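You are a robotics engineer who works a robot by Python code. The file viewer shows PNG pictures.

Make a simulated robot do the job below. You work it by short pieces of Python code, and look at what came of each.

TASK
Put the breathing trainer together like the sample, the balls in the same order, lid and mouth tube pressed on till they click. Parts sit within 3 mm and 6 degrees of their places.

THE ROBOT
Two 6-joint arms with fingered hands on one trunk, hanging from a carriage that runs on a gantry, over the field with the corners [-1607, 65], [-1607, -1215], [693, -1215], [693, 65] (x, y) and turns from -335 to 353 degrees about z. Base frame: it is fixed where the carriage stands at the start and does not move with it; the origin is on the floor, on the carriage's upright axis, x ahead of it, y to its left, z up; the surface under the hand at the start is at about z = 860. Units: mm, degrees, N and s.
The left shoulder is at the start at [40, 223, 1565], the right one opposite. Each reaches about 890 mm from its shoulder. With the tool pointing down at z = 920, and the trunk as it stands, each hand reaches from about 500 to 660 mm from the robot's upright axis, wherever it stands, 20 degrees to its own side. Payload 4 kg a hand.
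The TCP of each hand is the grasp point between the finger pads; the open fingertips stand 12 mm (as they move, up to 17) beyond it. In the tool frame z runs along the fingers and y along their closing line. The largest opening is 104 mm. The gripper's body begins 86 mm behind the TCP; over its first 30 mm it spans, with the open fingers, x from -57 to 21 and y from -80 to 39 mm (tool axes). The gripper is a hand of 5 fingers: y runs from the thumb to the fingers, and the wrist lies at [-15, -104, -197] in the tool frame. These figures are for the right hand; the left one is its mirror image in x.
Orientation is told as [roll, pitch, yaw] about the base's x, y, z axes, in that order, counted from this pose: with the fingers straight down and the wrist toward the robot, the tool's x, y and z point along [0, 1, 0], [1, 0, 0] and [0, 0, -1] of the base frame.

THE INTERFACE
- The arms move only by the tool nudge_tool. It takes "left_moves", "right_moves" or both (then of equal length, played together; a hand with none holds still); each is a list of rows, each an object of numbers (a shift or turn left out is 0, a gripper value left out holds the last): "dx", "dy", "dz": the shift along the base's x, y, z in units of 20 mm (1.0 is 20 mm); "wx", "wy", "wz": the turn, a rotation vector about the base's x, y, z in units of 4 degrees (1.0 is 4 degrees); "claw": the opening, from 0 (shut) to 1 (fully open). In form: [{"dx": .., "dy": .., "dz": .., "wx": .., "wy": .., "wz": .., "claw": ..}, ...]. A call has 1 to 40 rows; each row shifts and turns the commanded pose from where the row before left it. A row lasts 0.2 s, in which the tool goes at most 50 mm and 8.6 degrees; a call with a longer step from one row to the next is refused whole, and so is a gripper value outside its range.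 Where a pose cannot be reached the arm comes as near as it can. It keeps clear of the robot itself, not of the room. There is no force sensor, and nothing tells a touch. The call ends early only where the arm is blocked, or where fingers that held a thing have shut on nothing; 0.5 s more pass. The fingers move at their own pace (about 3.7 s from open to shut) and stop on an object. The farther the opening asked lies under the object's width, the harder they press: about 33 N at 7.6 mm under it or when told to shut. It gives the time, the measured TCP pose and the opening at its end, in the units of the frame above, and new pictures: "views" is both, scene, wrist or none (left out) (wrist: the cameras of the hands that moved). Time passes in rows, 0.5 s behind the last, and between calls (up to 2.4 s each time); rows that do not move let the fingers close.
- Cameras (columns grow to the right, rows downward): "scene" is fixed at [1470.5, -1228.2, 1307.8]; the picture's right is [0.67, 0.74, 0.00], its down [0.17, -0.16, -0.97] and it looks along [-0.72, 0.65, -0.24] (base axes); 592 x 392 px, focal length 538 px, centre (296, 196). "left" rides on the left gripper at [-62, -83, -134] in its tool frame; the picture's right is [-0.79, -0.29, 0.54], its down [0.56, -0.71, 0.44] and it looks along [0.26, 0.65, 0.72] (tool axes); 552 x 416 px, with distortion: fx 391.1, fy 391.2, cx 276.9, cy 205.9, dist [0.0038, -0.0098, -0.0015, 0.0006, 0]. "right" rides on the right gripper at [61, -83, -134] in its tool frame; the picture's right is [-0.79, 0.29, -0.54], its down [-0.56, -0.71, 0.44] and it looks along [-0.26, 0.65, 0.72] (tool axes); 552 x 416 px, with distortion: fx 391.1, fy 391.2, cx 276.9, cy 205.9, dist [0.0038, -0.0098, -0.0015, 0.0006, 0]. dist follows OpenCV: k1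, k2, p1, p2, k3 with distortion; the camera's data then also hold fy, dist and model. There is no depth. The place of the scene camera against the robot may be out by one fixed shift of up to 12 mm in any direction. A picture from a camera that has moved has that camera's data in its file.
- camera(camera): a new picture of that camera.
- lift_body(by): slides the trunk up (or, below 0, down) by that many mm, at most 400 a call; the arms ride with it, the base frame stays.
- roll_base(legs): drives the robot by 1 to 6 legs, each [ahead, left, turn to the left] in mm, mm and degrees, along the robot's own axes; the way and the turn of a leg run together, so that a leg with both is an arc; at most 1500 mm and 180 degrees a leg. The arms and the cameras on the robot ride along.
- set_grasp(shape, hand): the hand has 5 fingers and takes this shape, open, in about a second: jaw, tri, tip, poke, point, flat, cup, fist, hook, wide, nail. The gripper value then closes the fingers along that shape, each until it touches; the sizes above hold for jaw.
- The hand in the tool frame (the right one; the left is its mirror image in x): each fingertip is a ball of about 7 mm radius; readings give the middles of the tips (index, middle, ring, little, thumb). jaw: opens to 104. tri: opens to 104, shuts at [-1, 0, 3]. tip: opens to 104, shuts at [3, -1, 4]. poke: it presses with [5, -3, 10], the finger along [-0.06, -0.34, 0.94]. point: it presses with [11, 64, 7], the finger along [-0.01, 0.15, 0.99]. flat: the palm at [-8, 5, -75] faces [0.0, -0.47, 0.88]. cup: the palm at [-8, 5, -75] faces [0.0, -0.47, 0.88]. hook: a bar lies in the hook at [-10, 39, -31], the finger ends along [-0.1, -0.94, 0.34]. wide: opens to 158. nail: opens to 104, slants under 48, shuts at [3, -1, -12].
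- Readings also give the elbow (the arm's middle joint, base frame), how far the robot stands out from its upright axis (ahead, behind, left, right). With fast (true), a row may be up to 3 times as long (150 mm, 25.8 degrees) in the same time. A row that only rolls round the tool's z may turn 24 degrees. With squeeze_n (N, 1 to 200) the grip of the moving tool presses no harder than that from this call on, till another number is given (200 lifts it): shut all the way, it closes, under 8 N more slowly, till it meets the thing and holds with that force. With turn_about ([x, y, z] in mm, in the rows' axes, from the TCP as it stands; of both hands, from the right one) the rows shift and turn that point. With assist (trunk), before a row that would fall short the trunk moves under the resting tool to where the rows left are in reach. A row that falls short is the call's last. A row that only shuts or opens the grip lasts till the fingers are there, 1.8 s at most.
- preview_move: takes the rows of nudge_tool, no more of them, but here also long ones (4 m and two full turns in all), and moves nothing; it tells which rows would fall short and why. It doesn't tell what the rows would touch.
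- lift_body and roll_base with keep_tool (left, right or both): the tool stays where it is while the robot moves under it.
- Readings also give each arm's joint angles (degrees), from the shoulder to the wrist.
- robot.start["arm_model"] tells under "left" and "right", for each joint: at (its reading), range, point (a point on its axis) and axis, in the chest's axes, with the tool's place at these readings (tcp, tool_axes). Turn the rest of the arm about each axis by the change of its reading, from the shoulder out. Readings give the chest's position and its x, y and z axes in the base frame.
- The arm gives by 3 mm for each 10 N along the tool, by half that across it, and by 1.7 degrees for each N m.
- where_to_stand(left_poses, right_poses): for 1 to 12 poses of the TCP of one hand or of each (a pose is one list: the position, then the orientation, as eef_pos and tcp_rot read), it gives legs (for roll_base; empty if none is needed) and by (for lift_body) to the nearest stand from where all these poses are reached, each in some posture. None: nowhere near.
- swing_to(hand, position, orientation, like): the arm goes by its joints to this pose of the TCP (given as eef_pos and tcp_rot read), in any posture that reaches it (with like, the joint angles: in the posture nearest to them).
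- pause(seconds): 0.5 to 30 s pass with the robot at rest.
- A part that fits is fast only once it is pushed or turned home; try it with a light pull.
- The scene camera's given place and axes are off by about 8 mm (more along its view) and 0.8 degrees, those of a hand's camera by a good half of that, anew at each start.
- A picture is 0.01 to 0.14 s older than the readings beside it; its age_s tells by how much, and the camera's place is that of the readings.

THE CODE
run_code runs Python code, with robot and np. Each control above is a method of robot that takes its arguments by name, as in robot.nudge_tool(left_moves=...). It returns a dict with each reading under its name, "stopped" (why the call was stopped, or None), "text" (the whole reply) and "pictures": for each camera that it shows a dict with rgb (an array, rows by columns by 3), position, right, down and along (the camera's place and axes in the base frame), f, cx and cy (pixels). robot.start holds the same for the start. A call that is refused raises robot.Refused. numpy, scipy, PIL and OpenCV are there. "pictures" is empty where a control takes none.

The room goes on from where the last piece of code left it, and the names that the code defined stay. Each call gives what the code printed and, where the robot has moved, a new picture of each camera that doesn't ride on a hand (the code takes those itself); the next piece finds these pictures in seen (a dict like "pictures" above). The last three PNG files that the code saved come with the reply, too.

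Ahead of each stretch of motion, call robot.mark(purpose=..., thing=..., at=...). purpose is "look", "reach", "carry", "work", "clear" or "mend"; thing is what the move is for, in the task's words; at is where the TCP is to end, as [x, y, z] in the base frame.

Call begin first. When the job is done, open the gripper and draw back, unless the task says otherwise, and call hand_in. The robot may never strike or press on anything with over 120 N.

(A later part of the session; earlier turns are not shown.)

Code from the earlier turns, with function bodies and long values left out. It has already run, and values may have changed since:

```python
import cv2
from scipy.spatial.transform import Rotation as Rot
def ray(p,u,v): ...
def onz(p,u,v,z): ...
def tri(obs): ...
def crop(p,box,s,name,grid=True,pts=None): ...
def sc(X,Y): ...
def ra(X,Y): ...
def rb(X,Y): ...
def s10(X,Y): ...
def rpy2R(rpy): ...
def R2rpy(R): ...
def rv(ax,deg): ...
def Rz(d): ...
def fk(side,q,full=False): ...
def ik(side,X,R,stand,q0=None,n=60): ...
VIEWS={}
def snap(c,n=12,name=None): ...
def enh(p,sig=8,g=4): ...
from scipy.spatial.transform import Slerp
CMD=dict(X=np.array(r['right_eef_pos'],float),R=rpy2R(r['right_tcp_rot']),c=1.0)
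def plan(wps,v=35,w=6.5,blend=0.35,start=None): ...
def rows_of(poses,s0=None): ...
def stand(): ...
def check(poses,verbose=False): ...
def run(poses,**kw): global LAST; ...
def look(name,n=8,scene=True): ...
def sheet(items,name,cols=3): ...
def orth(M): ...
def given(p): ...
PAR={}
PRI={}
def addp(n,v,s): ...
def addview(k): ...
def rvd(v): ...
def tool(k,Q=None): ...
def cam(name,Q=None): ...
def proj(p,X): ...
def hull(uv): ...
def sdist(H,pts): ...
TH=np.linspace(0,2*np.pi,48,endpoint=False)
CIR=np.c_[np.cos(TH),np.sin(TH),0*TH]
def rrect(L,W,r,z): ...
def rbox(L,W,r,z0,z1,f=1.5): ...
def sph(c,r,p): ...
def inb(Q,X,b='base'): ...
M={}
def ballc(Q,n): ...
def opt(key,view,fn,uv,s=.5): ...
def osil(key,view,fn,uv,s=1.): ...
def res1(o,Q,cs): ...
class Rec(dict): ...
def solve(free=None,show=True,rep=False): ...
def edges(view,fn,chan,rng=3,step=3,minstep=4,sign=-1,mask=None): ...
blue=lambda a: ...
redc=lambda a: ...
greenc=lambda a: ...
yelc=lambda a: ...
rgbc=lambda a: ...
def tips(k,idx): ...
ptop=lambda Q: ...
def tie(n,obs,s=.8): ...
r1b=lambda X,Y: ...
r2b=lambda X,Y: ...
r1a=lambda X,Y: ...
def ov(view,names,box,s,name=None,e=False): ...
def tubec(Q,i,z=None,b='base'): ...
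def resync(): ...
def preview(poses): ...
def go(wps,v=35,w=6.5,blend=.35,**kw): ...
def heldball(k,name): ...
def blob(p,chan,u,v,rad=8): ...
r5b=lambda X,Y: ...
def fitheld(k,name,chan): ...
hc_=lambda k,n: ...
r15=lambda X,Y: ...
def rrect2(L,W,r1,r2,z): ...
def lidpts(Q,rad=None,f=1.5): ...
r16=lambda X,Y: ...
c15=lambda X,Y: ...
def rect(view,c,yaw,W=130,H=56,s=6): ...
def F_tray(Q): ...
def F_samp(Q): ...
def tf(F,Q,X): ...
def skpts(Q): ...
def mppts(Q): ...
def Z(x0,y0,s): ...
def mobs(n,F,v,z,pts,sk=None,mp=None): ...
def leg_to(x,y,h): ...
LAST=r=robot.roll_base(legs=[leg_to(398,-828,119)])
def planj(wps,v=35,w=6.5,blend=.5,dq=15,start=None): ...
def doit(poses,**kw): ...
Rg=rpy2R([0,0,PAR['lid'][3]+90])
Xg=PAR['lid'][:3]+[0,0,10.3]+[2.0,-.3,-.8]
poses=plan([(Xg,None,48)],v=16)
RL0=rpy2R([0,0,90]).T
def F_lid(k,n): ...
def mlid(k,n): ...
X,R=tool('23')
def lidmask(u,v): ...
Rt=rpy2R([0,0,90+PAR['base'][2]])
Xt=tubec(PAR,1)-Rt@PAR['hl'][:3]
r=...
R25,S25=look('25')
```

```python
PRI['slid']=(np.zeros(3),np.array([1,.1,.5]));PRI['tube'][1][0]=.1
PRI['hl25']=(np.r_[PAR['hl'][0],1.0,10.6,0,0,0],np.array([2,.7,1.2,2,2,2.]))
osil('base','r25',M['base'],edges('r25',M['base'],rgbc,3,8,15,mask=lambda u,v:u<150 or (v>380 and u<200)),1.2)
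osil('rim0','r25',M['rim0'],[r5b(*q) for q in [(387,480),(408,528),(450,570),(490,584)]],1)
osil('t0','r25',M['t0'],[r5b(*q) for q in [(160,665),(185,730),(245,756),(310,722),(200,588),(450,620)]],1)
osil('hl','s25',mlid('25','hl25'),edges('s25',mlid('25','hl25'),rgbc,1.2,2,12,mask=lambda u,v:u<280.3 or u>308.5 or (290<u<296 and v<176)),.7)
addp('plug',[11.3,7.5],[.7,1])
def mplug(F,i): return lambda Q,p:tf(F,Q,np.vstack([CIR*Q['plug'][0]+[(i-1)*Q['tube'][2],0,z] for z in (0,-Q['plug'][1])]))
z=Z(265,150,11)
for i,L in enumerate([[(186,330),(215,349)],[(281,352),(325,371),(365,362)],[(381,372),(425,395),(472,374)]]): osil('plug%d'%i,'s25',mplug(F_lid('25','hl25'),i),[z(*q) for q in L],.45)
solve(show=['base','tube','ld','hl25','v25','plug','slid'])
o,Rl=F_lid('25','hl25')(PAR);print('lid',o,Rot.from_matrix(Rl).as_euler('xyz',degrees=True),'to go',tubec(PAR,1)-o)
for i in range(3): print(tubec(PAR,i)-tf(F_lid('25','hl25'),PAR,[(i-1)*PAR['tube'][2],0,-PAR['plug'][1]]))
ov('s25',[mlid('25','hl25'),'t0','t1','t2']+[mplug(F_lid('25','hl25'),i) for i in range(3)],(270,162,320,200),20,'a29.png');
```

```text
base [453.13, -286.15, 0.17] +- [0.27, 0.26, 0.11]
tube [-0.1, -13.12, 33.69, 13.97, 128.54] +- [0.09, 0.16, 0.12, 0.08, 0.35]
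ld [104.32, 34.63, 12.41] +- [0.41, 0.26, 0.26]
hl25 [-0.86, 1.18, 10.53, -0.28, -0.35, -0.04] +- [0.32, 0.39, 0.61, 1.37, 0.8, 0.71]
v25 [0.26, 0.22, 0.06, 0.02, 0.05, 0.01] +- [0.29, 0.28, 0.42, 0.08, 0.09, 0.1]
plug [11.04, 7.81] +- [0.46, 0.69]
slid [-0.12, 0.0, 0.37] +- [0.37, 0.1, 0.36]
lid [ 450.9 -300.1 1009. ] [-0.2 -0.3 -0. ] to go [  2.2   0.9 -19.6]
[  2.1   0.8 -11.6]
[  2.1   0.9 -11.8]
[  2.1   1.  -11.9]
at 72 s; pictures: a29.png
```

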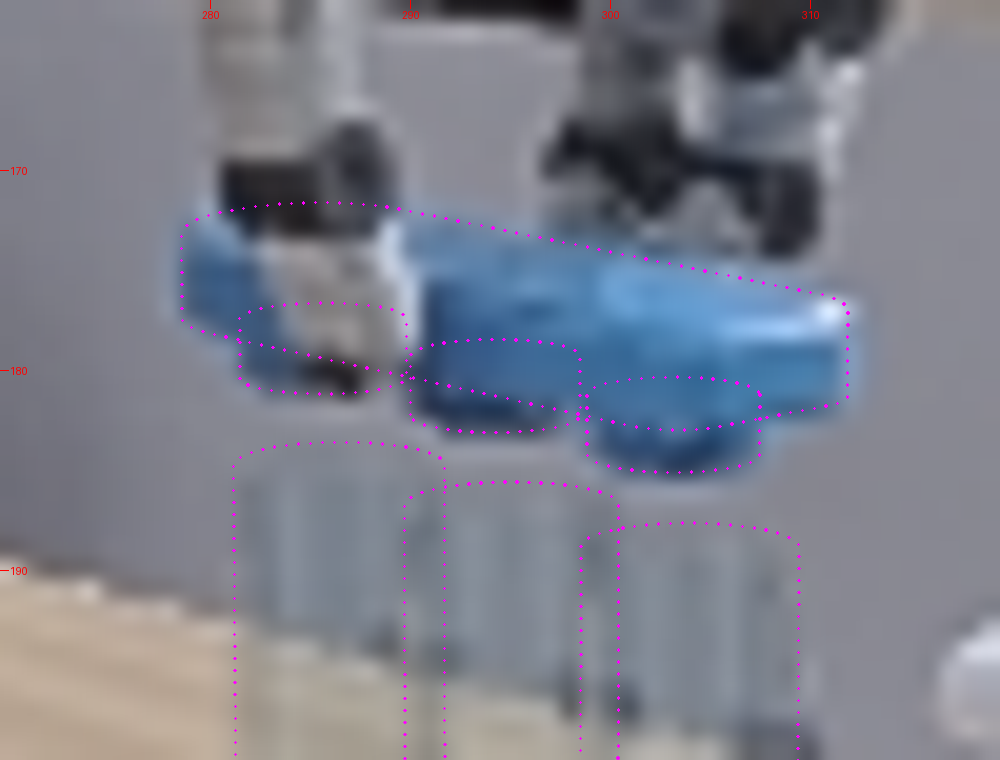

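```python
def measlid(k,prev,full=False):
    Rk,Sk=look(k);addview(k);n='hl'+k
    addp(n,PAR[prev],[.6,.4,1.2,1.5,1.5,1.5]);PRI['v'+k][1][:3]=.8
    for rg in (4,2.5):
        osil('hl','r'+k,mlid(k,n),edges('r'+k,mlid(k,n),rgbc,rg,7,14,mask=lidmask),1.)
        osil('base','r'+k,M['base'],edges('r'+k,M['base'],rgbc,rg,8,15,mask=lambda u,v:u<148 or (v>380 and u<200)),1.2)
        osil('hl','s'+k,mlid(k,n),edges('s'+k,mlid(k,n),rgbc,1.2,2,12,mask=lambda u,v:u<280.8 or u>309),.7)
        solve([n,'v'+k],show=rg<3)
    o,Rl=F_lid(k,n)(PAR);d=tubec(PAR,1)-o
    print('tool',tool(k)[0],R2rpy(tool(k)[1]),'lid',o,Rot.from_matrix(Rl).as_euler('xyz',degrees=True),'to go',d,LAST['right_fingertips'])
    sheet([ov('r'+k,[mlid(k,n),'base','t0'],(80,170,380,416),3),(Sk,(265,160,335,245),9)],'lid%s.png'%k,2)
    return d
X0=CMD['X'].copy();c0=CMD['c'];Rt=Rz(.15)@Rt
r=run([(X0+[1.2,.5,-2.5],Rt,c0),(X0+[2.1,.9,-7],Rt,c0),(X0+[2.1,.9,-10.3],Rt,c0)])
d=measlid('26','hl25')
```

```text
t 72.6 stopped None | cmd [ 453.9 -300.1 1007. ] [ 0.   0.  90.3] | read [453.6, -300.9, 1009.0] [0.0, -0.1, 90.0] w 30.8
["right joints allow a turn about the tool's z of: [140.0, -170.0]"]
hl26 [-0.82, 1.1, 10.55, -0.68, -0.62, -1.34] +- [0.15, 0.3, 0.52, 1.14, 0.84, 0.62]
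v26 [0.68, -0.41, -0.27, -0.01, -0.04, 0.01] +- [0.27, 0.29, 0.65, 0.09, 0.09, 0.1]
tool [ 452.9 -300.9 1007.2] [ 0.2 -0.1 90. ] lid [ 453.7 -299.8  996.7] [-0.6 -0.5 -1.3] to go [-0.6  0.5 -7.2] [[8.5, 23.1, 3.3], [-9.6, 23.8, 4.2], [-26.9, -4.4, -65.4], [-43.3, -7.1, -71.0], [-0.4, -22.0, 2.4]]
at 73 s; pictures: scene, lid26.png
```

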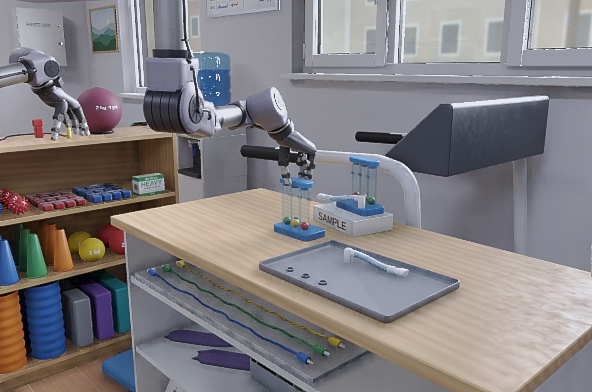

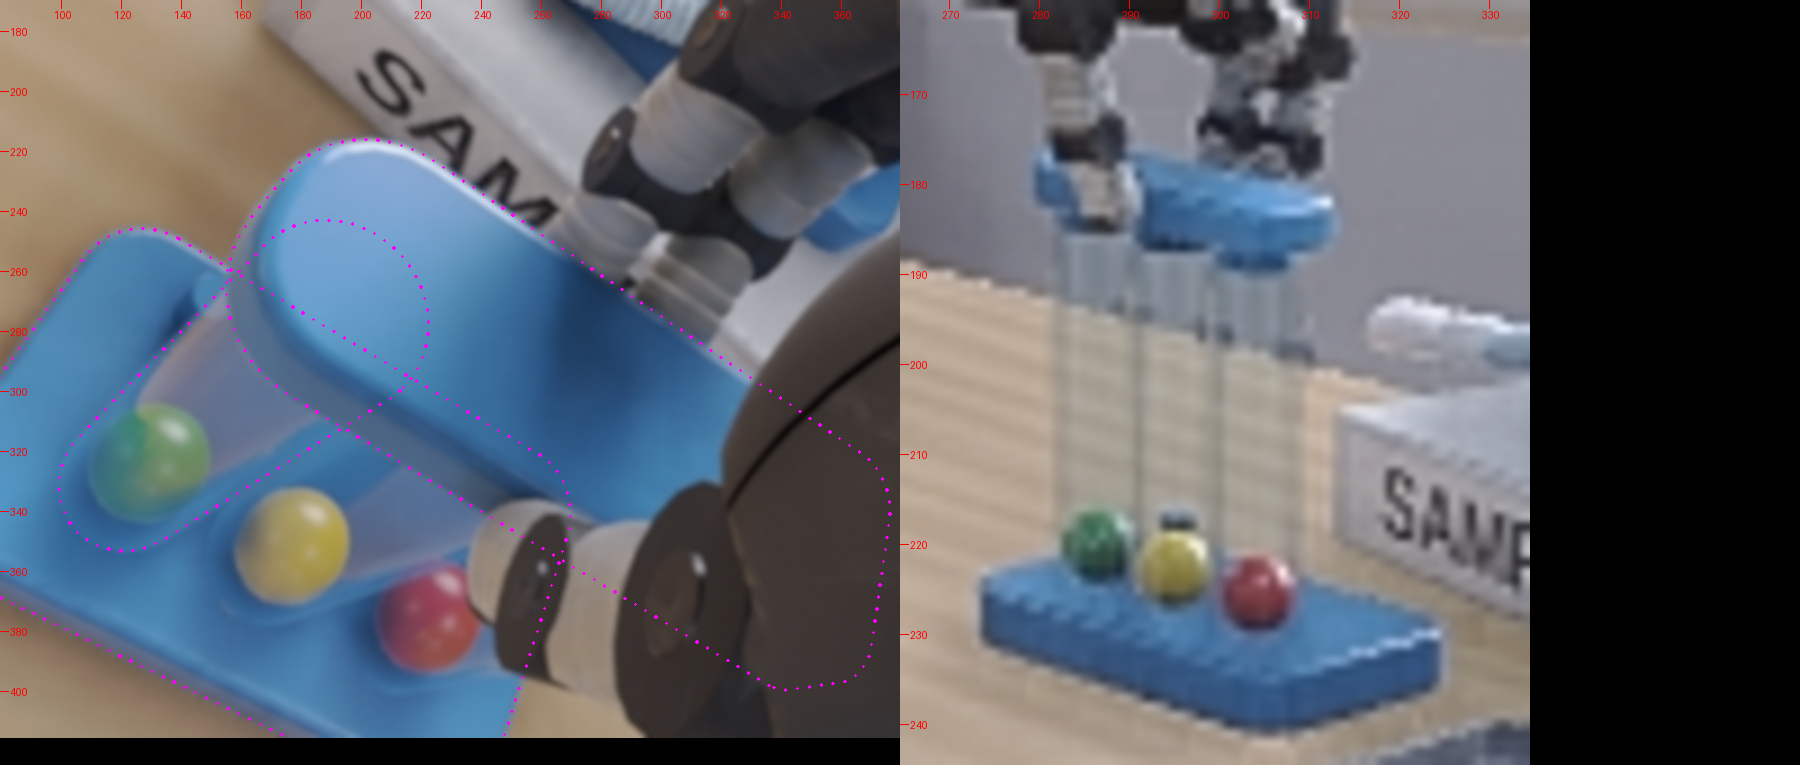

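```python
X0=CMD['X'].copy();Rt=Rz(.5)@Rt
r=run([(X0+[-.4,.4,-1.5],Rt,c0),(X0+[-.4,.4,-4.5],Rt,c0),(X0+[-.4,.4,-7.5],Rt,c0)])
d=measlid('27','hl26')
```

```text
t 73.5 stopped None | cmd [ 453.5 -299.7  999.5] [ 0.   0.  90.8] | read [452.4, -300.3, 1002.6] [0.1, -0.4, 90.9] w 30.9
["right joints allow a turn about the tool's z of: [140.0, -190.0]"]
hl27 [-0.68, 1.01, 10.38, -0.5, -0.44, -0.61] +- [0.15, 0.3, 0.58, 1.15, 0.8, 0.75]
v27 [-0.4, -0.66, -0.38, -0.02, 0.0, 0.0] +- [0.27, 0.29, 0.64, 0.09, 0.09, 0.1]
tool [ 452.5 -300.3 1002.4] [ 0.1 -0.3 90.8] lid [ 453.2 -299.3  992. ] [-0.2 -0.3  0.2] to go [-0.1 -0.  -2.6] [[8.5, 23.1, 3.3], [-10.2, 22.8, 4.3], [-26.9, -4.4, -65.4], [-43.3, -7.1, -71.0], [-0.4, -22.0, 2.4]]
at 73 s; pictures: scene, lid27.png
```

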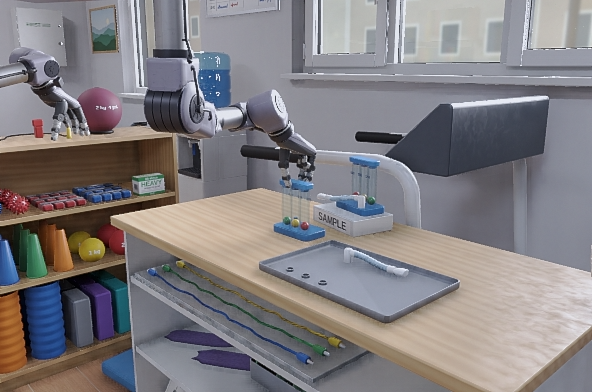

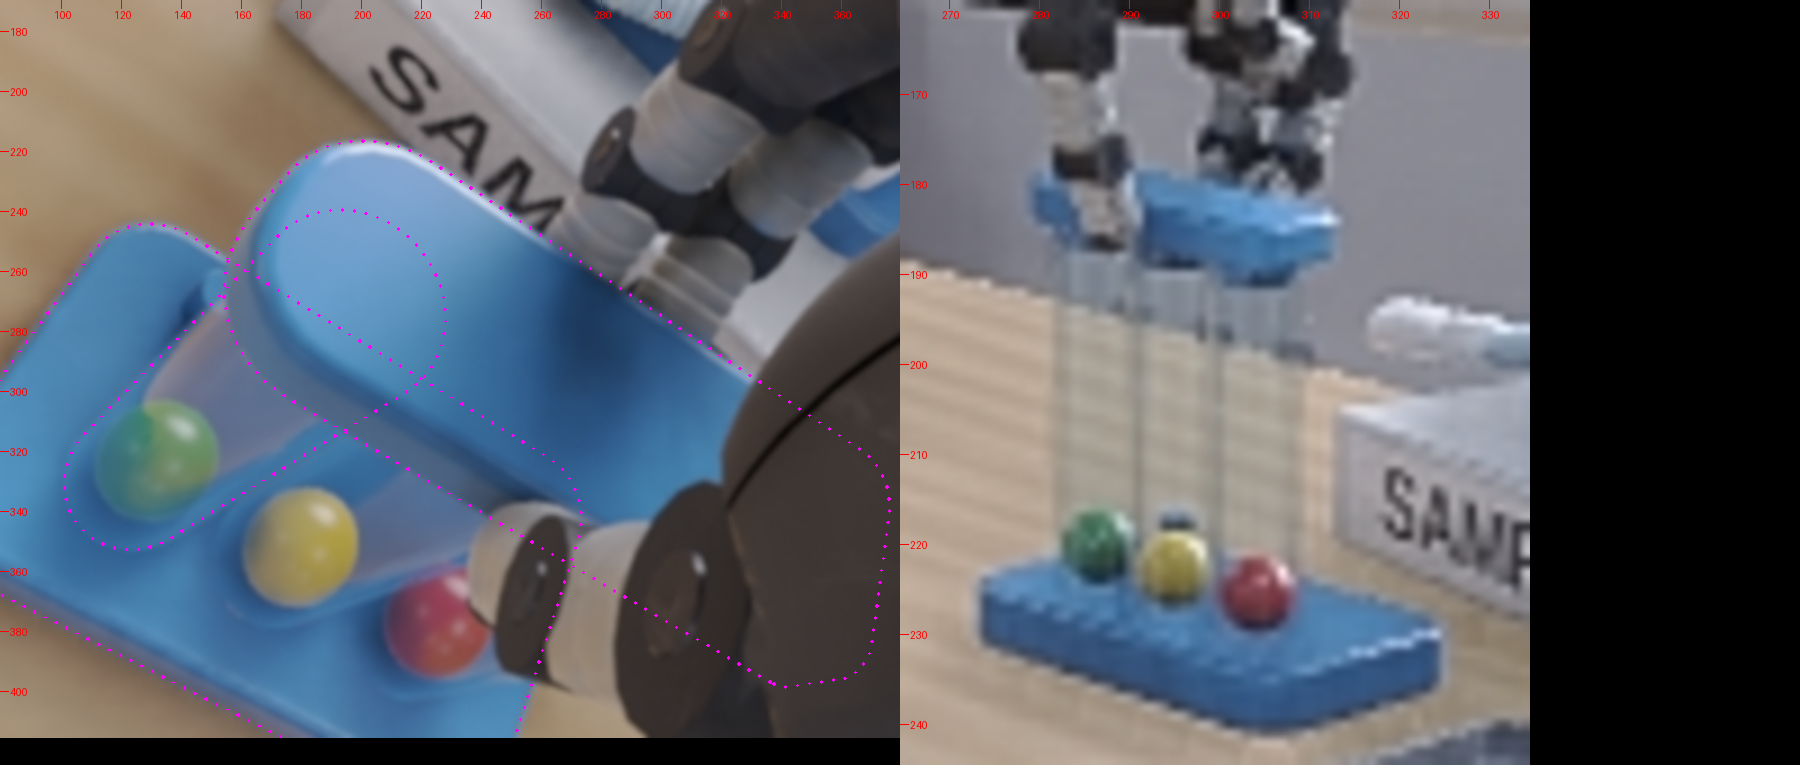

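```python
X0=CMD['X'].copy()
robot.mark(purpose='work',thing='lid',at=[452.5,-300.3,1000.0])
r=run([(X0+[0,0,-dz],Rt,c0) for dz in (2,4,6,8,8)])
d=measlid('28','hl27')
```

```text
t 74.9 stopped None | cmd [ 453.5 -299.7  991.5] [ 0.   0.  90.8] | read [451.5, -298.0, 1000.0] [0.2, -0.4, 90.9] w 32.0
["right joints allow a turn about the tool's z of: [140.0, -190.0]"]
hl28 [-1.13, 0.53, 9.91, 0.86, -0.68, -0.19] +- [0.15, 0.31, 0.51, 1.24, 0.74, 0.65]
v28 [0.14, 0.8, 0.29, 0.02, -0.01, -0.01] +- [0.26, 0.29, 0.62, 0.09, 0.1, 0.1]
tool [ 452.  -298.3  999.6] [ 0.2 -0.3 90.8] lid [ 453.1 -297.7  989.7] [ 1.2 -0.5  0.6] to go [-0.  -1.6 -0.2] [[7.0, 22.7, 3.6], [-10.5, 22.4, 2.6], [-26.9, -4.4, -65.4], [-43.3, -7.1, -71.0], [0.1, -23.2, 2.3]]
at 75 s; pictures: scene, lid28.png
```

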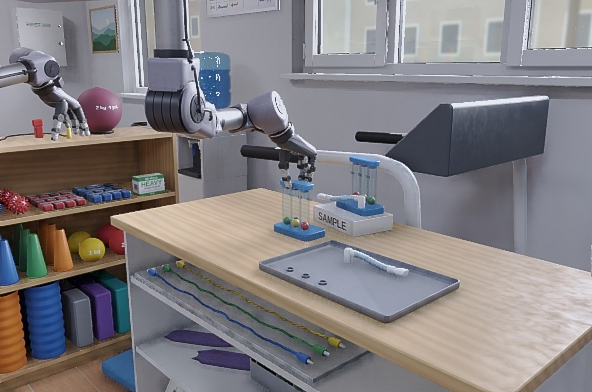

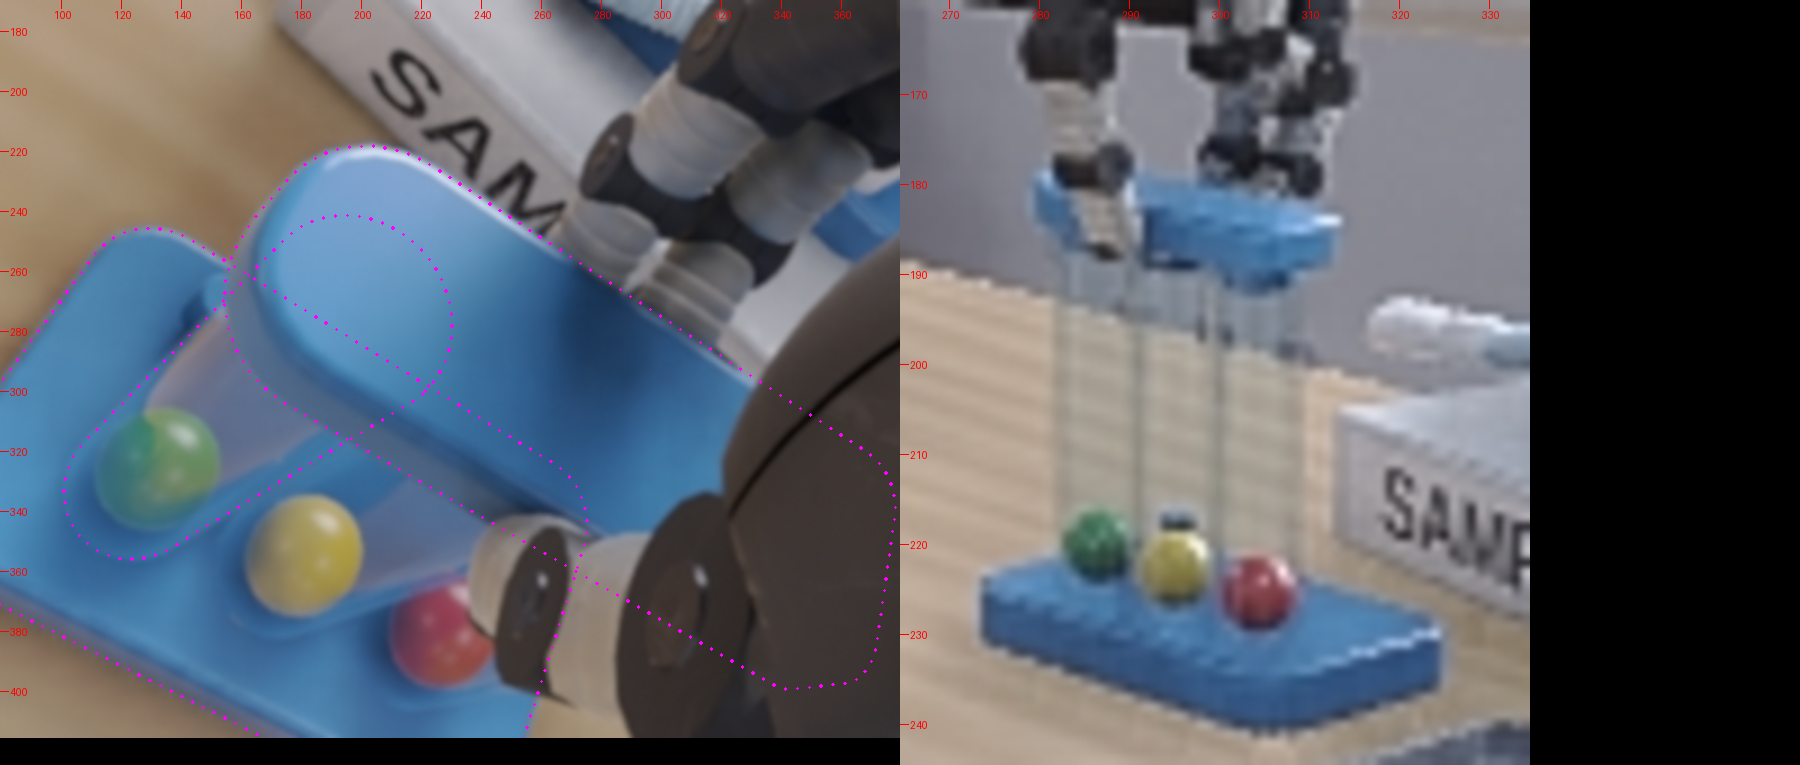

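```python
X0=CMD['X'].copy()
r=run([(X0+[0,-.5,-1.7],Rt,c0),(X0+[0,-.8,-3],Rt,c0),(X0+[0,-.8,-3],Rt,c0),(X0+[0,-.4,2],Rt,c0),(X0+[0,0,7],Rt,c0),(X0+[0,.2,10.5],Rt,c0),(X0+[0,.2,13.5],Rt,c0)])
R29,S29=look('29');addview('29');print(tool('29')[0],r['right_fingertips'])
def shift(a,b,box):
    x0,y0,x1,y1=box;A=blue(a['f32']).astype(np.float32);B=blue(b['f32']).astype(np.float32)
    m=np.zeros(A.shape,np.uint8);m[y0:y1,x0:x1]=1
    W=np.eye(2,3,dtype=np.float32);cc,W=cv2.findTransformECC(A,B,W,cv2.MOTION_TRANSLATION,(3,100,1e-6),m,3);return np.round(W[:,2].astype(float),2).tolist()
for k in ('26','27','28','29'): print(k,'base px',shift(S25,VIEWS['s'+k],(270,224,328,244)),'lid px',shift(VIEWS['s27'],VIEWS['s'+k],(299,176,318,196)))
sheet([ov('r29',[mlid('29','hl28'),'base','t0'],(80,170,380,416),3),ov('s29',['base'],(265,160,335,245),9)],'a30.png',2)
```

```text
t 76.8 stopped None | cmd [ 453.5 -299.5 1005. ] [ 0.   0.  90.8] | read [452.7, -299.8, 1005.6] [0.1, -0.1, 90.9] w 30.7
["right joints allow a turn about the tool's z of: [140.0, -180.0]"]
[ 451.6 -301.4 1004.9] [[8.0, 23.6, 4.5], [-9.8, 22.7, 3.1], [-26.9, -4.4, -65.4], [-43.3, -7.1, -71.0], [0.2, -23.2, 3.0]]
26 base px [-0.01, 0.01] lid px [0.04, -1.54]
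27 base px [-0.05, -0.01] lid px [-0.0, -0.0]
28 base px [0.07, -0.02] lid px [0.24, 0.57]
29 base px [-0.35, -1.2] lid px [0.03, -1.06]
at 77 s; pictures: scene, a30.png
```

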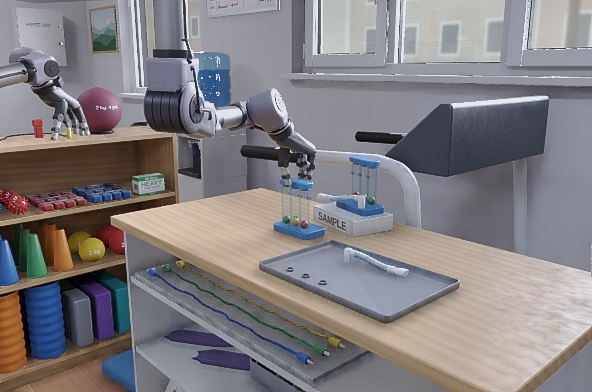

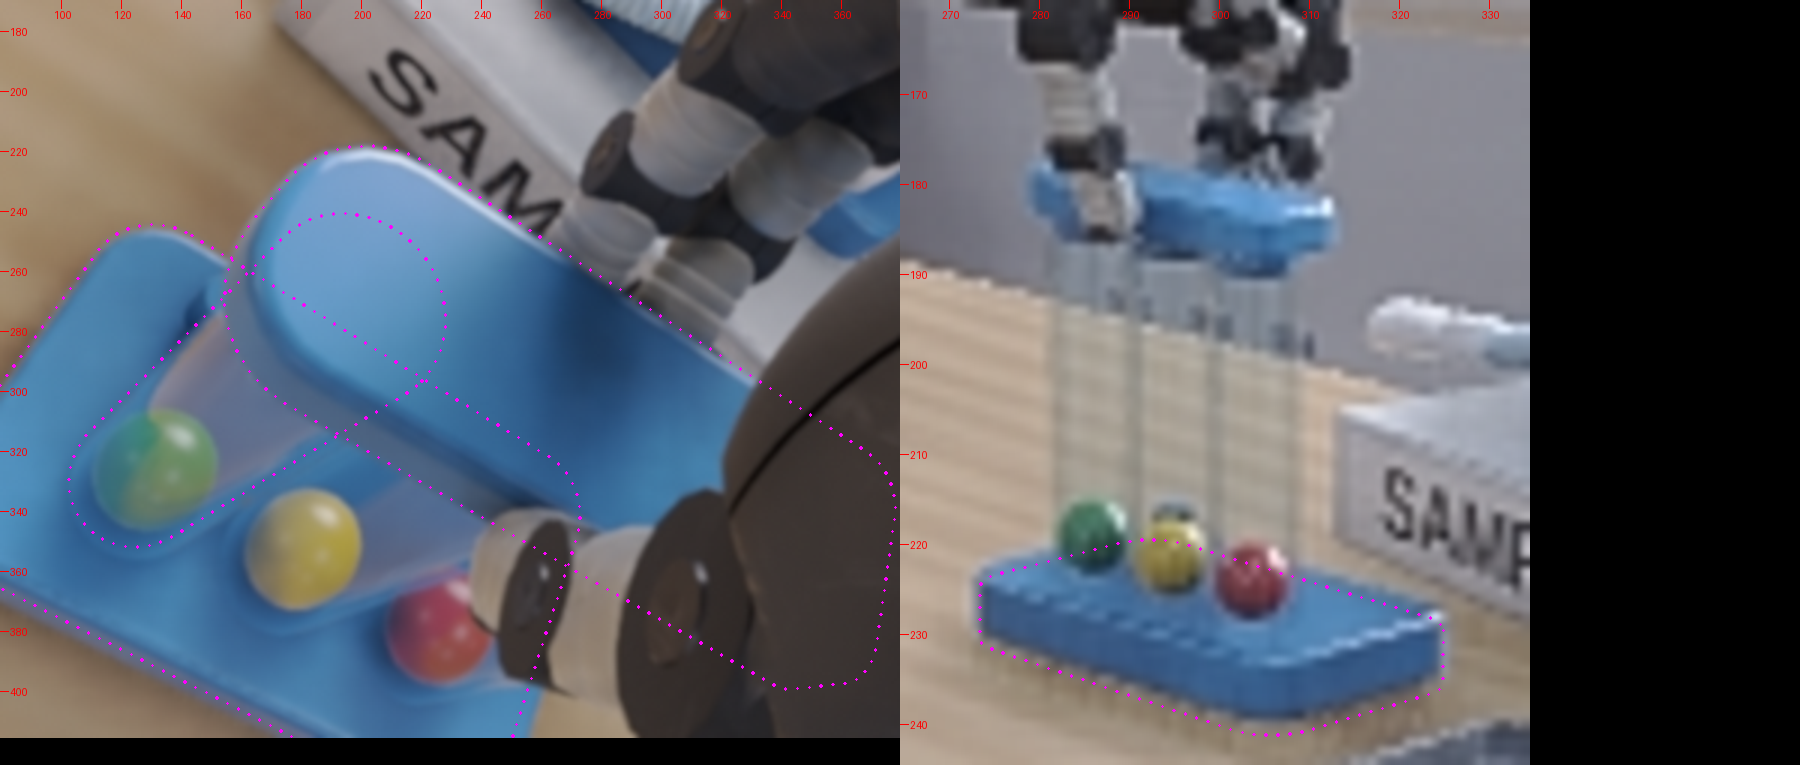

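```python
X0=CMD['X'].copy()
r=run([(X0+[0,-3,-.2],Rt,c0),(X0+[0,-7,-.8],Rt,c0),(X0+[0,-8,-2.5],Rt,c0),(X0+[0,-8,-5.5],Rt,c0)])
X0=CMD['X'].copy()
robot.mark(purpose='clear',thing='lid',at=(X0+[8,0,32]).tolist())
r=run([(X0,Rt,35/104),(X0,Rt,42/104),(X0+[0,0,3],Rt,46/104),(X0+[0,0,12],Rt,46/104),(X0+[2,0,24],Rt,46/104),(X0+[8,0,32],Rt,46/104)])
R30,S30=look('30');addview('30')
addp('base2',PAR['base']+[-.5,-9,.5],10)
M['base2']=lambda Q,p:inb(Q,rbox(*Q['bd'][:3],0,Q['bd'][3]),'base2')
addp('wl',[0,0,0,0,0,0],[.5,.5,3,1,1,.5])
M['wl']=lambda Q,p:(lidpts(Q)@rvd(Q['wl'][3:]).T+Q['wl'][:3])@Rz(Q['base2'][2]).T+tubec(Q,1,b='base2')
for rg in (7,3):
    osil('base2','r30',M['base2'],edges('r30',M['base2'],blue,rg,7,15,mask=lambda u,v:u<135 or (v>370 and u<215)),1.2)
    osil('base2','s30',M['base2'],edges('s30',M['base2'],rgbc,1.5,2,15,mask=lambda u,v:v>224),.8)
    osil('wl','r30',M['wl'],edges('r30',M['wl'],rgbc,min(rg,5),7,14,mask=lambda u,v:u<228 or (v<335 and u<315)),1.2)
    osil('wl','s30',M['wl'],edges('s30',M['wl'],rgbc,1.5,3,14),.9)
    solve(['base2','wl','v30'],show=rg==3)
print('sample lid',PAR['slid'])
sheet([ov('r30',['wl','base2'],(30,170,380,416),3),ov('s30',['base2','wl','slid'],(265,145,390,245),7)],'a31.png',2)
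crop(S30,(265,145,395,245),10,'b31.png')
```

```text
t 78.1 stopped None | cmd [ 453.5 -307.5  999.5] [ 0.   0.  90.8] | read [453.0, -308.6, 1000.8] [0.2, -0.2, 90.9] w 30.8
["right joints allow a turn about the tool's z of: [140.0, -180.0]"]
t 80.5 stopped None | cmd [ 461.5 -307.5 1031.5] [ 0.   0.  90.8] | read [461.6, -308.5, 1030.0] [0.2, -0.1, 90.9] w 46.6
["right joints allow a turn about the tool's z of: [110.0, -150.0]"]
base2 [453.15, -294.19, 1.62] +- [0.49, 0.47, 0.31]
wl [-0.23, 0.13, 1.26, 0.96, 0.41, 0.18] +- [0.28, 0.33, 0.51, 0.91, 0.6, 0.37]
v30 [0.0, 0.19, -0.38, 0.03, 0.03, -0.01] +- [0.44, 0.42, 0.43, 0.09, 0.09, 0.1]
sample lid [-0.1  0.   0.4]
at 81 s; pictures: scene, b31.png
```

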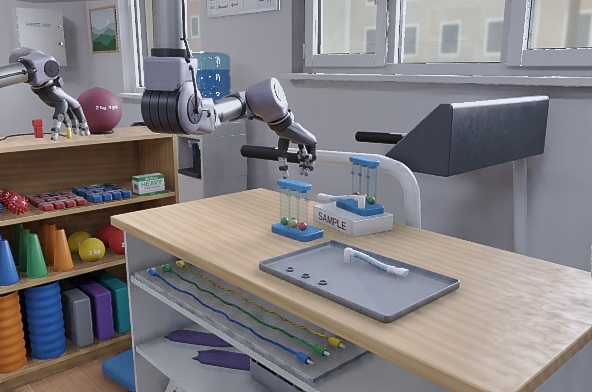

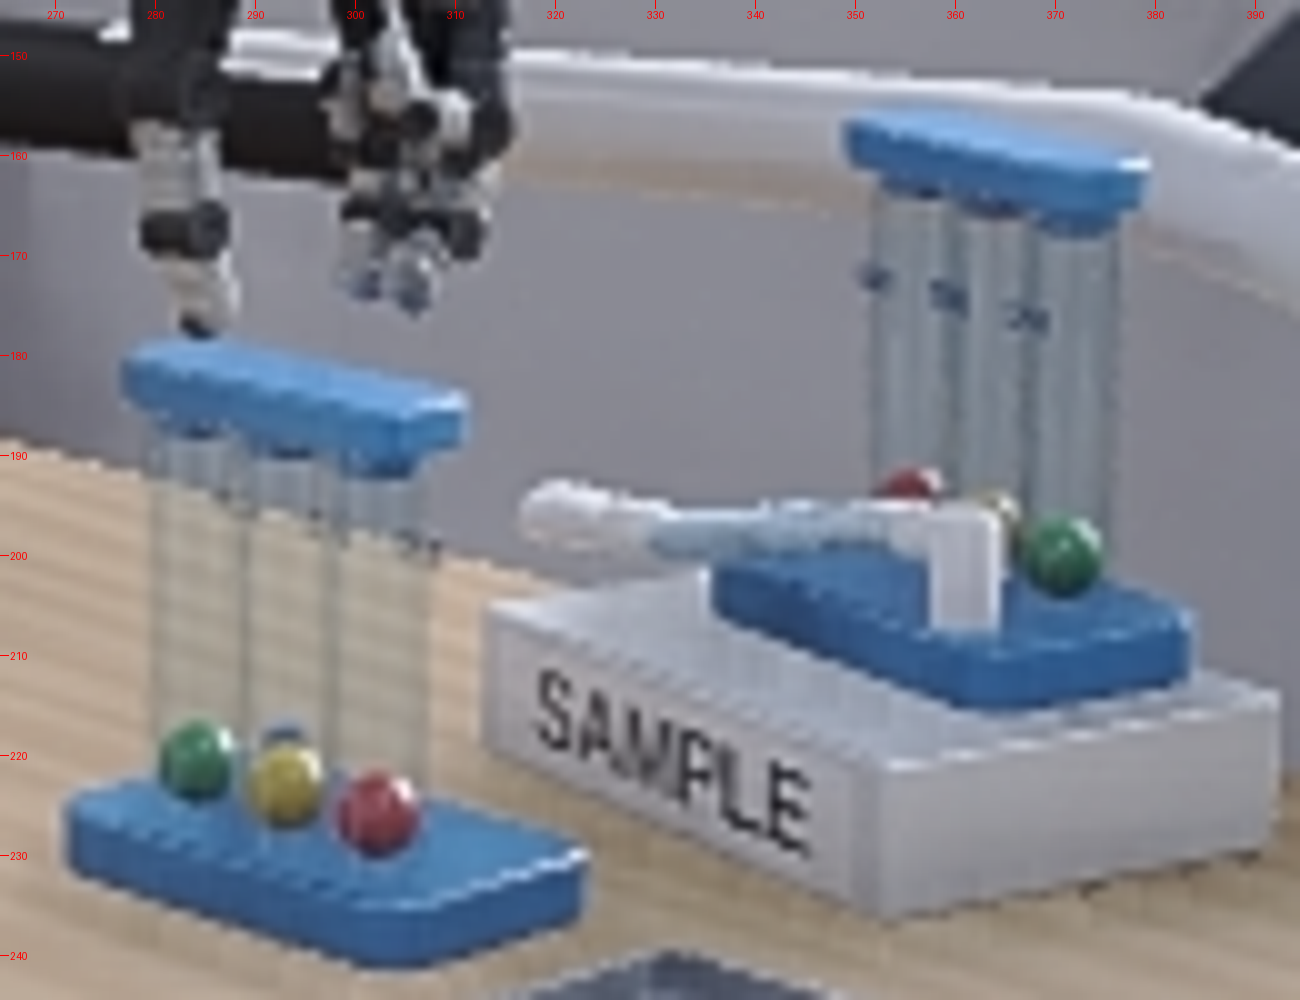

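```python
def handsph(w):
    e=(w-19)/2;ch=[]
    ch.append([(0,-16-e,2.5,7.8),(1,-27-.8*e,-17,9.5),(2,-37-.5*e,-50,12),(2,-39-.2*e,-80,14),(0,-40,-105,15)])
    ch.append([(7,16+e,3.5,7),(8,29+.8*e,-4,8.5),(12,42+.45*e,-29,10),(12,30,-76,10)])
    ch.append([(-10,16+e,3.5,7),(-10,29+.8*e,-4,8.5),(-10,44+.45*e,-29,10),(-10,33,-76,10)])
    ch.append([(-26,-6,-60,7),(-27,-5,-38,8),(-28,17,-27,9),(-29,26,-78,9)]);ch.append([(-42,-9,-66,7),(-44,-12,-46,8),(-47,6,-37,9),(-49,15,-82,9)])
    out=[]
    for c in ch:
        c=np.array(c,float)
        for a,b in zip(c[:-1],c[1:]): out+=[a+(b-a)*t for t in np.linspace(0,1,6)]
    for x in (-42,-18,6): out+=[np.array([x,20-85*t,-85-40*t,15]) for t in np.linspace(0,1,7)]
    out+=[np.array([-15,-65,-145,38]),np.array([64,-80,-140,22])]
    return np.array(out)
def boxd(Pts,c,yaw,h): q=np.abs((Pts-c)@Rz(yaw))-h;return np.linalg.norm(np.maximum(q,0),axis=1)+np.minimum(q.max(1),0)
def segd(Pts,a,b): t=np.clip((Pts-a)@(b-a)/((b-a)@(b-a)),0,1);return np.linalg.norm(Pts-a-t[:,None]*(b-a),axis=1)
def clear_pts(Pw,rad):
    Q=PAR;o={}
    o['tubes']=min((segd(Pw,tubec(Q,i,18,'base2'),tubec(Q,i,120,b='base2'))-14-rad).min() for i in range(3))
    o['lid']=(boxd(Pw,tubec(Q,1,b='base2')+[0,0,7],Q['base2'][2],np.array([52,17.3,6.5]))-rad).min()
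    o['base']=(boxd(Pw,inb(Q,[0,0,9],'base2'),Q['base2'][2],np.array([67.5,39.5,9]))-rad).min()
    o['plinth']=(boxd(Pw,np.array([480,-187,883.5])+Rz(-11.2)@[0,72,0],-11.2,np.array([96,72,22.7]))-rad).min()
    o['smouth']=(segd(Pw,tf(F_samp,Q,[0,0,23]),tf(F_samp,Q,[140,0,8]))-13-rad).min()
    o['samp']=(boxd(Pw,tubec(Q,1,70,'samp'),Q['samp'][2],np.array([52,17,72]))-rad).min()
    return {k:round(float(v),1) for k,v in o.items()}
def clearance(X,R,w): H=handsph(w);return clear_pts(X+H[:,:3]@R.T,H[:,3])
def hz(x): t=np.clip((x-19.5)/83.6,0,1);return 23.4-15.3*t*t*(3-2*t)
def grasp_in_mt(x0,lean,slope=0):
    R=rv([0,1,0],slope)@rpy2R([0,lean,90]);return np.array([x0,0,hz(x0)])-R@np.array([0,.5,3.0]),R
def F_goal(Q): return inb(Q,[Q['port'][0],Q['port'][1],Q['bd'][3]],'base2'),Rz(Q['base2'][2]+Q['smt'][0])
o,Rm=F_goal(PAR);print(o)
for x0 in (6,12,18,28):
    for lean in (15,20,25,30):
        Xl,Rl=grasp_in_mt(x0,lean);print(x0,lean,clearance(o+Rm@Xl,Rm@Rl,15),'open',min(clearance(o+Rm@Xl,Rm@Rl,23).values()),ik('right',o+Rm@Xl,Rm@Rl,stand(),LAST['right_joint angles'])[0])
def hov(k,w,box,s):
    X,R=tool(k);H=handsph(w);p=cam('s'+k);pts=np.vstack([proj(p,sph(X+R@h[:3],h[3],p)[::4]) for h in H]);return (VIEWS['s'+k],box,s,pts)
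sheet([hov('13',19,(165,170,265,275),7),hov('23',32,(320,190,420,300),7)],'a32.png',2)
```

```text
[ 412.4 -270.3  878.6]
6 15 {'tubes': -6.7, 'lid': -7.5, 'base': 12.1, 'plinth': 36.9, 'smouth': 39.9, 'samp': 99.5} open -8.4 [ 13.7   1.5   0.   59.2  -2.4 -51.2  10. ]
6 20 {'tubes': -1.9, 'lid': -0.8, 'base': 11.0, 'plinth': 34.3, 'smouth': 36.4, 'samp': 93.6} open -3.6 [ 17.5   1.8   0.   54.8  -1.  -55.4   9.1]
6 25 {'tubes': 2.0, 'lid': 6.1, 'base': 9.9, 'plinth': 32.4, 'smouth': 32.2, 'samp': 88.1} open -0.6 [ 21.8   2.    0.   48.8   0.1 -58.7   8.3]
6 30 {'tubes': 4.4, 'lid': 12.4, 'base': 8.3, 'plinth': 30.3, 'smouth': 27.3, 'samp': 82.9} open 1.9 [ 27.    2.2   0.   40.5   1.1 -60.6   7.6]
12 15 {'tubes': -3.1, 'lid': -5.6, 'base': 12.1, 'plinth': 34.0, 'smouth': 38.5, 'samp': 96.4} open -6.4 [ 13.6   2.2   0.   59.4  -1.5 -51.2   9.6]
12 20 {'tubes': 1.0, 'lid': 1.0, 'base': 11.0, 'plinth': 31.4, 'smouth': 35.0, 'samp': 90.6} open -0.5 [ 17.4   2.4   0.   54.9  -0.3 -55.5   8.7]
12 25 {'tubes': 5.1, 'lid': 7.8, 'base': 9.9, 'plinth': 29.4, 'smouth': 30.8, 'samp': 85.0} open 2.8 [ 21.7   2.6   0.   48.9   0.8 -58.8   7.9]
12 30 {'tubes': 7.2, 'lid': 14.1, 'base': 8.6, 'plinth': 27.4, 'smouth': 25.8, 'samp': 79.9} open 4.9 [ 27.    2.8   0.   40.6   1.7 -60.6   7.1]
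18 15 {'tubes': 1.3, 'lid': -3.8, 'base': 12.2, 'plinth': 31.2, 'smouth': 37.2, 'samp': 93.4} open -4.7 [ 13.5   2.8   0.   59.5  -0.7 -51.2   9.1]
18 20 {'tubes': 4.9, 'lid': 2.8, 'base': 11.0, 'plinth': 28.5, 'smouth': 33.7, 'samp': 87.5} open 1.9 [ 17.3   3.    0.   55.    0.5 -55.5   8.2]
18 25 {'tubes': 8.9, 'lid': 9.5, 'base': 10.0, 'plinth': 26.4, 'smouth': 29.4, 'samp': 82.0} open 6.9 [ 21.6   3.2   0.   49.    1.5 -58.8   7.4]
18 30 {'tubes': 10.8, 'lid': 15.9, 'base': 8.8, 'plinth': 24.5, 'smouth': 24.3, 'samp': 76.8} open 7.3 [ 27.    3.3   0.   40.6   2.4 -60.6   6.6]
28 15 {'tubes': 1.0, 'lid': -0.8, 'base': 12.2, 'plinth': 26.3, 'smouth': 34.8, 'samp': 88.3} open -1.7 [ 13.4   3.9   0.   59.4   0.6 -51.1   8.4]
28 20 {'tubes': 6.3, 'lid': 5.9, 'base': 11.0, 'plinth': 23.5, 'smouth': 31.2, 'samp': 82.4} open 4.4 [ 17.2   4.    0.   54.9   1.8 -55.3   7.5]
28 25 {'tubes': 10.0, 'lid': 12.5, 'base': 9.8, 'plinth': 21.3, 'smouth': 26.9, 'samp': 76.9} open 7.1 [ 21.6   4.2   0.   48.8   2.7 -58.6   6.6]
28 30 {'tubes': 12.6, 'lid': 18.9, 'base': 8.7, 'plinth': 19.6, 'smouth': 21.8, 'samp': 71.7} open 7.8 [ 27.    4.3   0.   40.3   3.4 -60.5   5.7]
at 81 s; pictures: a32.png
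```

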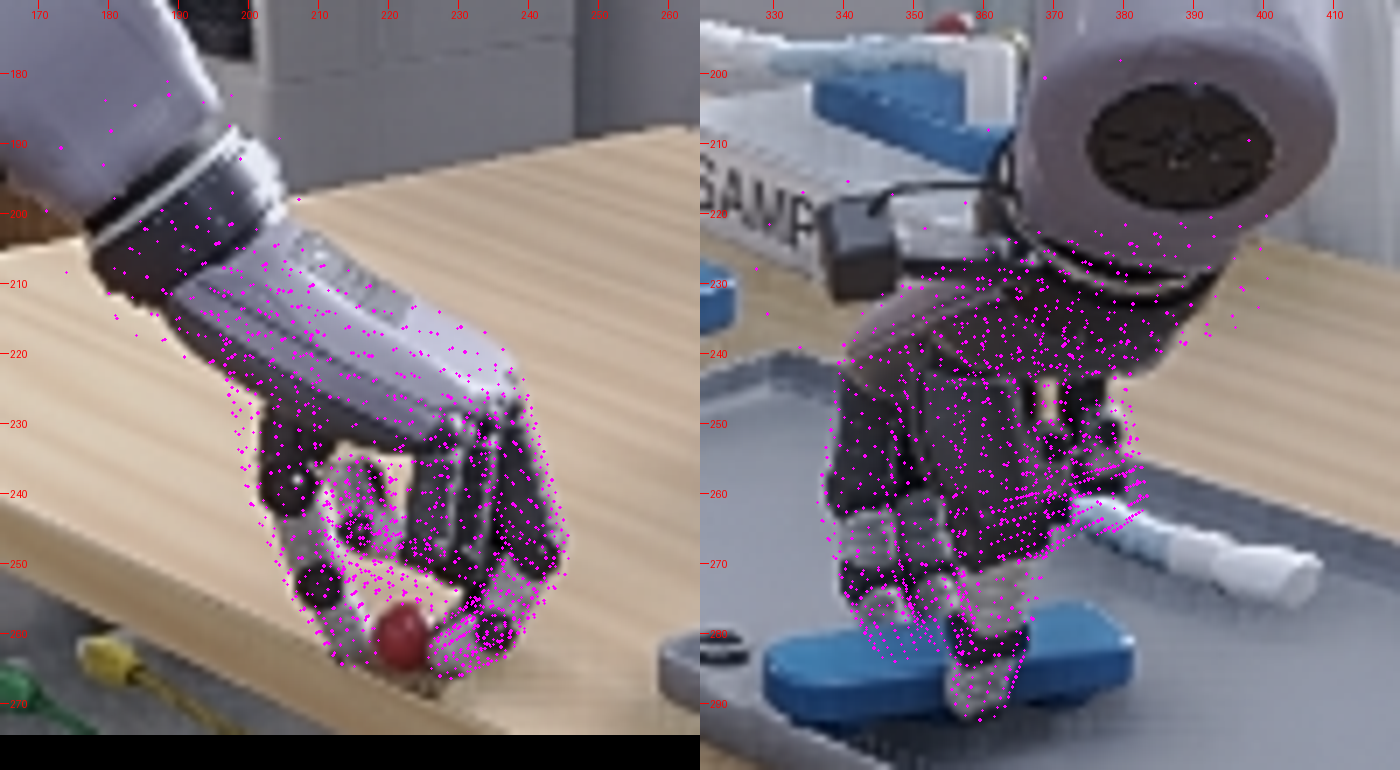

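```python
print('tray far wall top',[onz(cam('r6'),u,v,877) for u,v in [(250,36),(350,64),(460,97)]])
Xl,Rl=grasp_in_mt(21,23,2)
o,Rm=F_tray(PAR);Rm=Rz(PAR['mt'][3]);Xg=o+Rm@Xl;Rg=Rm@Rl;print(Xg,R2rpy(Rg))
wa,wb=onz(cam('r6'),250,37,876),onz(cam('r6'),460,98,876)
for w in (15,27): H=handsph(w);Pw=Xg+H[:,:3]@Rg.T;print(w,'wall',(segd(Pw,wa,wb)-H[:,3]-2).min(),'floor',(Pw[:,2]-H[:,3]).min()-864)
robot.mark(purpose='reach',thing='mouth tube',at=Xg.tolist())
r=doit(planj([([560,-318,1030],rpy2R([0,6,93]),None),(Xg-Rg[:,2]*30,Rg,28)]))
R31,S31=look('31');addview('31');print(tool('31')[0],R2rpy(tool('31')[1]))
def mcyl(F,x0,x1,r): return lambda Q,p:tf(F,Q,np.vstack([np.c_[0*TH+x,r*CIR[:,0],hz(x)+r*CIR[:,1]] for x in (x0,x1)]))
ov('r31',['skt',mcyl(F_tray,9,19.5,7.5)],(150,230,330,400),6,'a33.png');crop(R31,(150,230,330,400),6,'b33.png');crop(R31,(0,0,552,416),2,'c33.png');
```

```text
tray far wall top [array([ 596.4, -297.3,  877. ]), array([ 711.3, -295.3,  877. ]), array([ 919.1, -296. ,  877. ])]
[ 711.9 -352.2  889.9] [ 2.2 23.  98.9]
15 wall 9.724602823420009 floor 9.870583829008297
27 wall 6.732880854091606 floor 7.527625195150222
n 11 margin 23.7 max dq 6.5 err 0.3 q [-14.6  34.6   0.   79.   35.1 -52.3  14.6]
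t 83.2 stopped None | cmd [ 711.2 -340.4  917.5] [ 2.2 23.  98.9] | read [710.6, -339.6, 917.9] [2.3, 23.0, 98.8] w 27.2
["right joints allow a turn about the tool's z of: [110.0, -60.0]"]
[ 711.9 -341.9  918. ] [ 2.2 23.  98.8]
at 83 s; pictures: scene, a33.png, b33.png, c33.png
```

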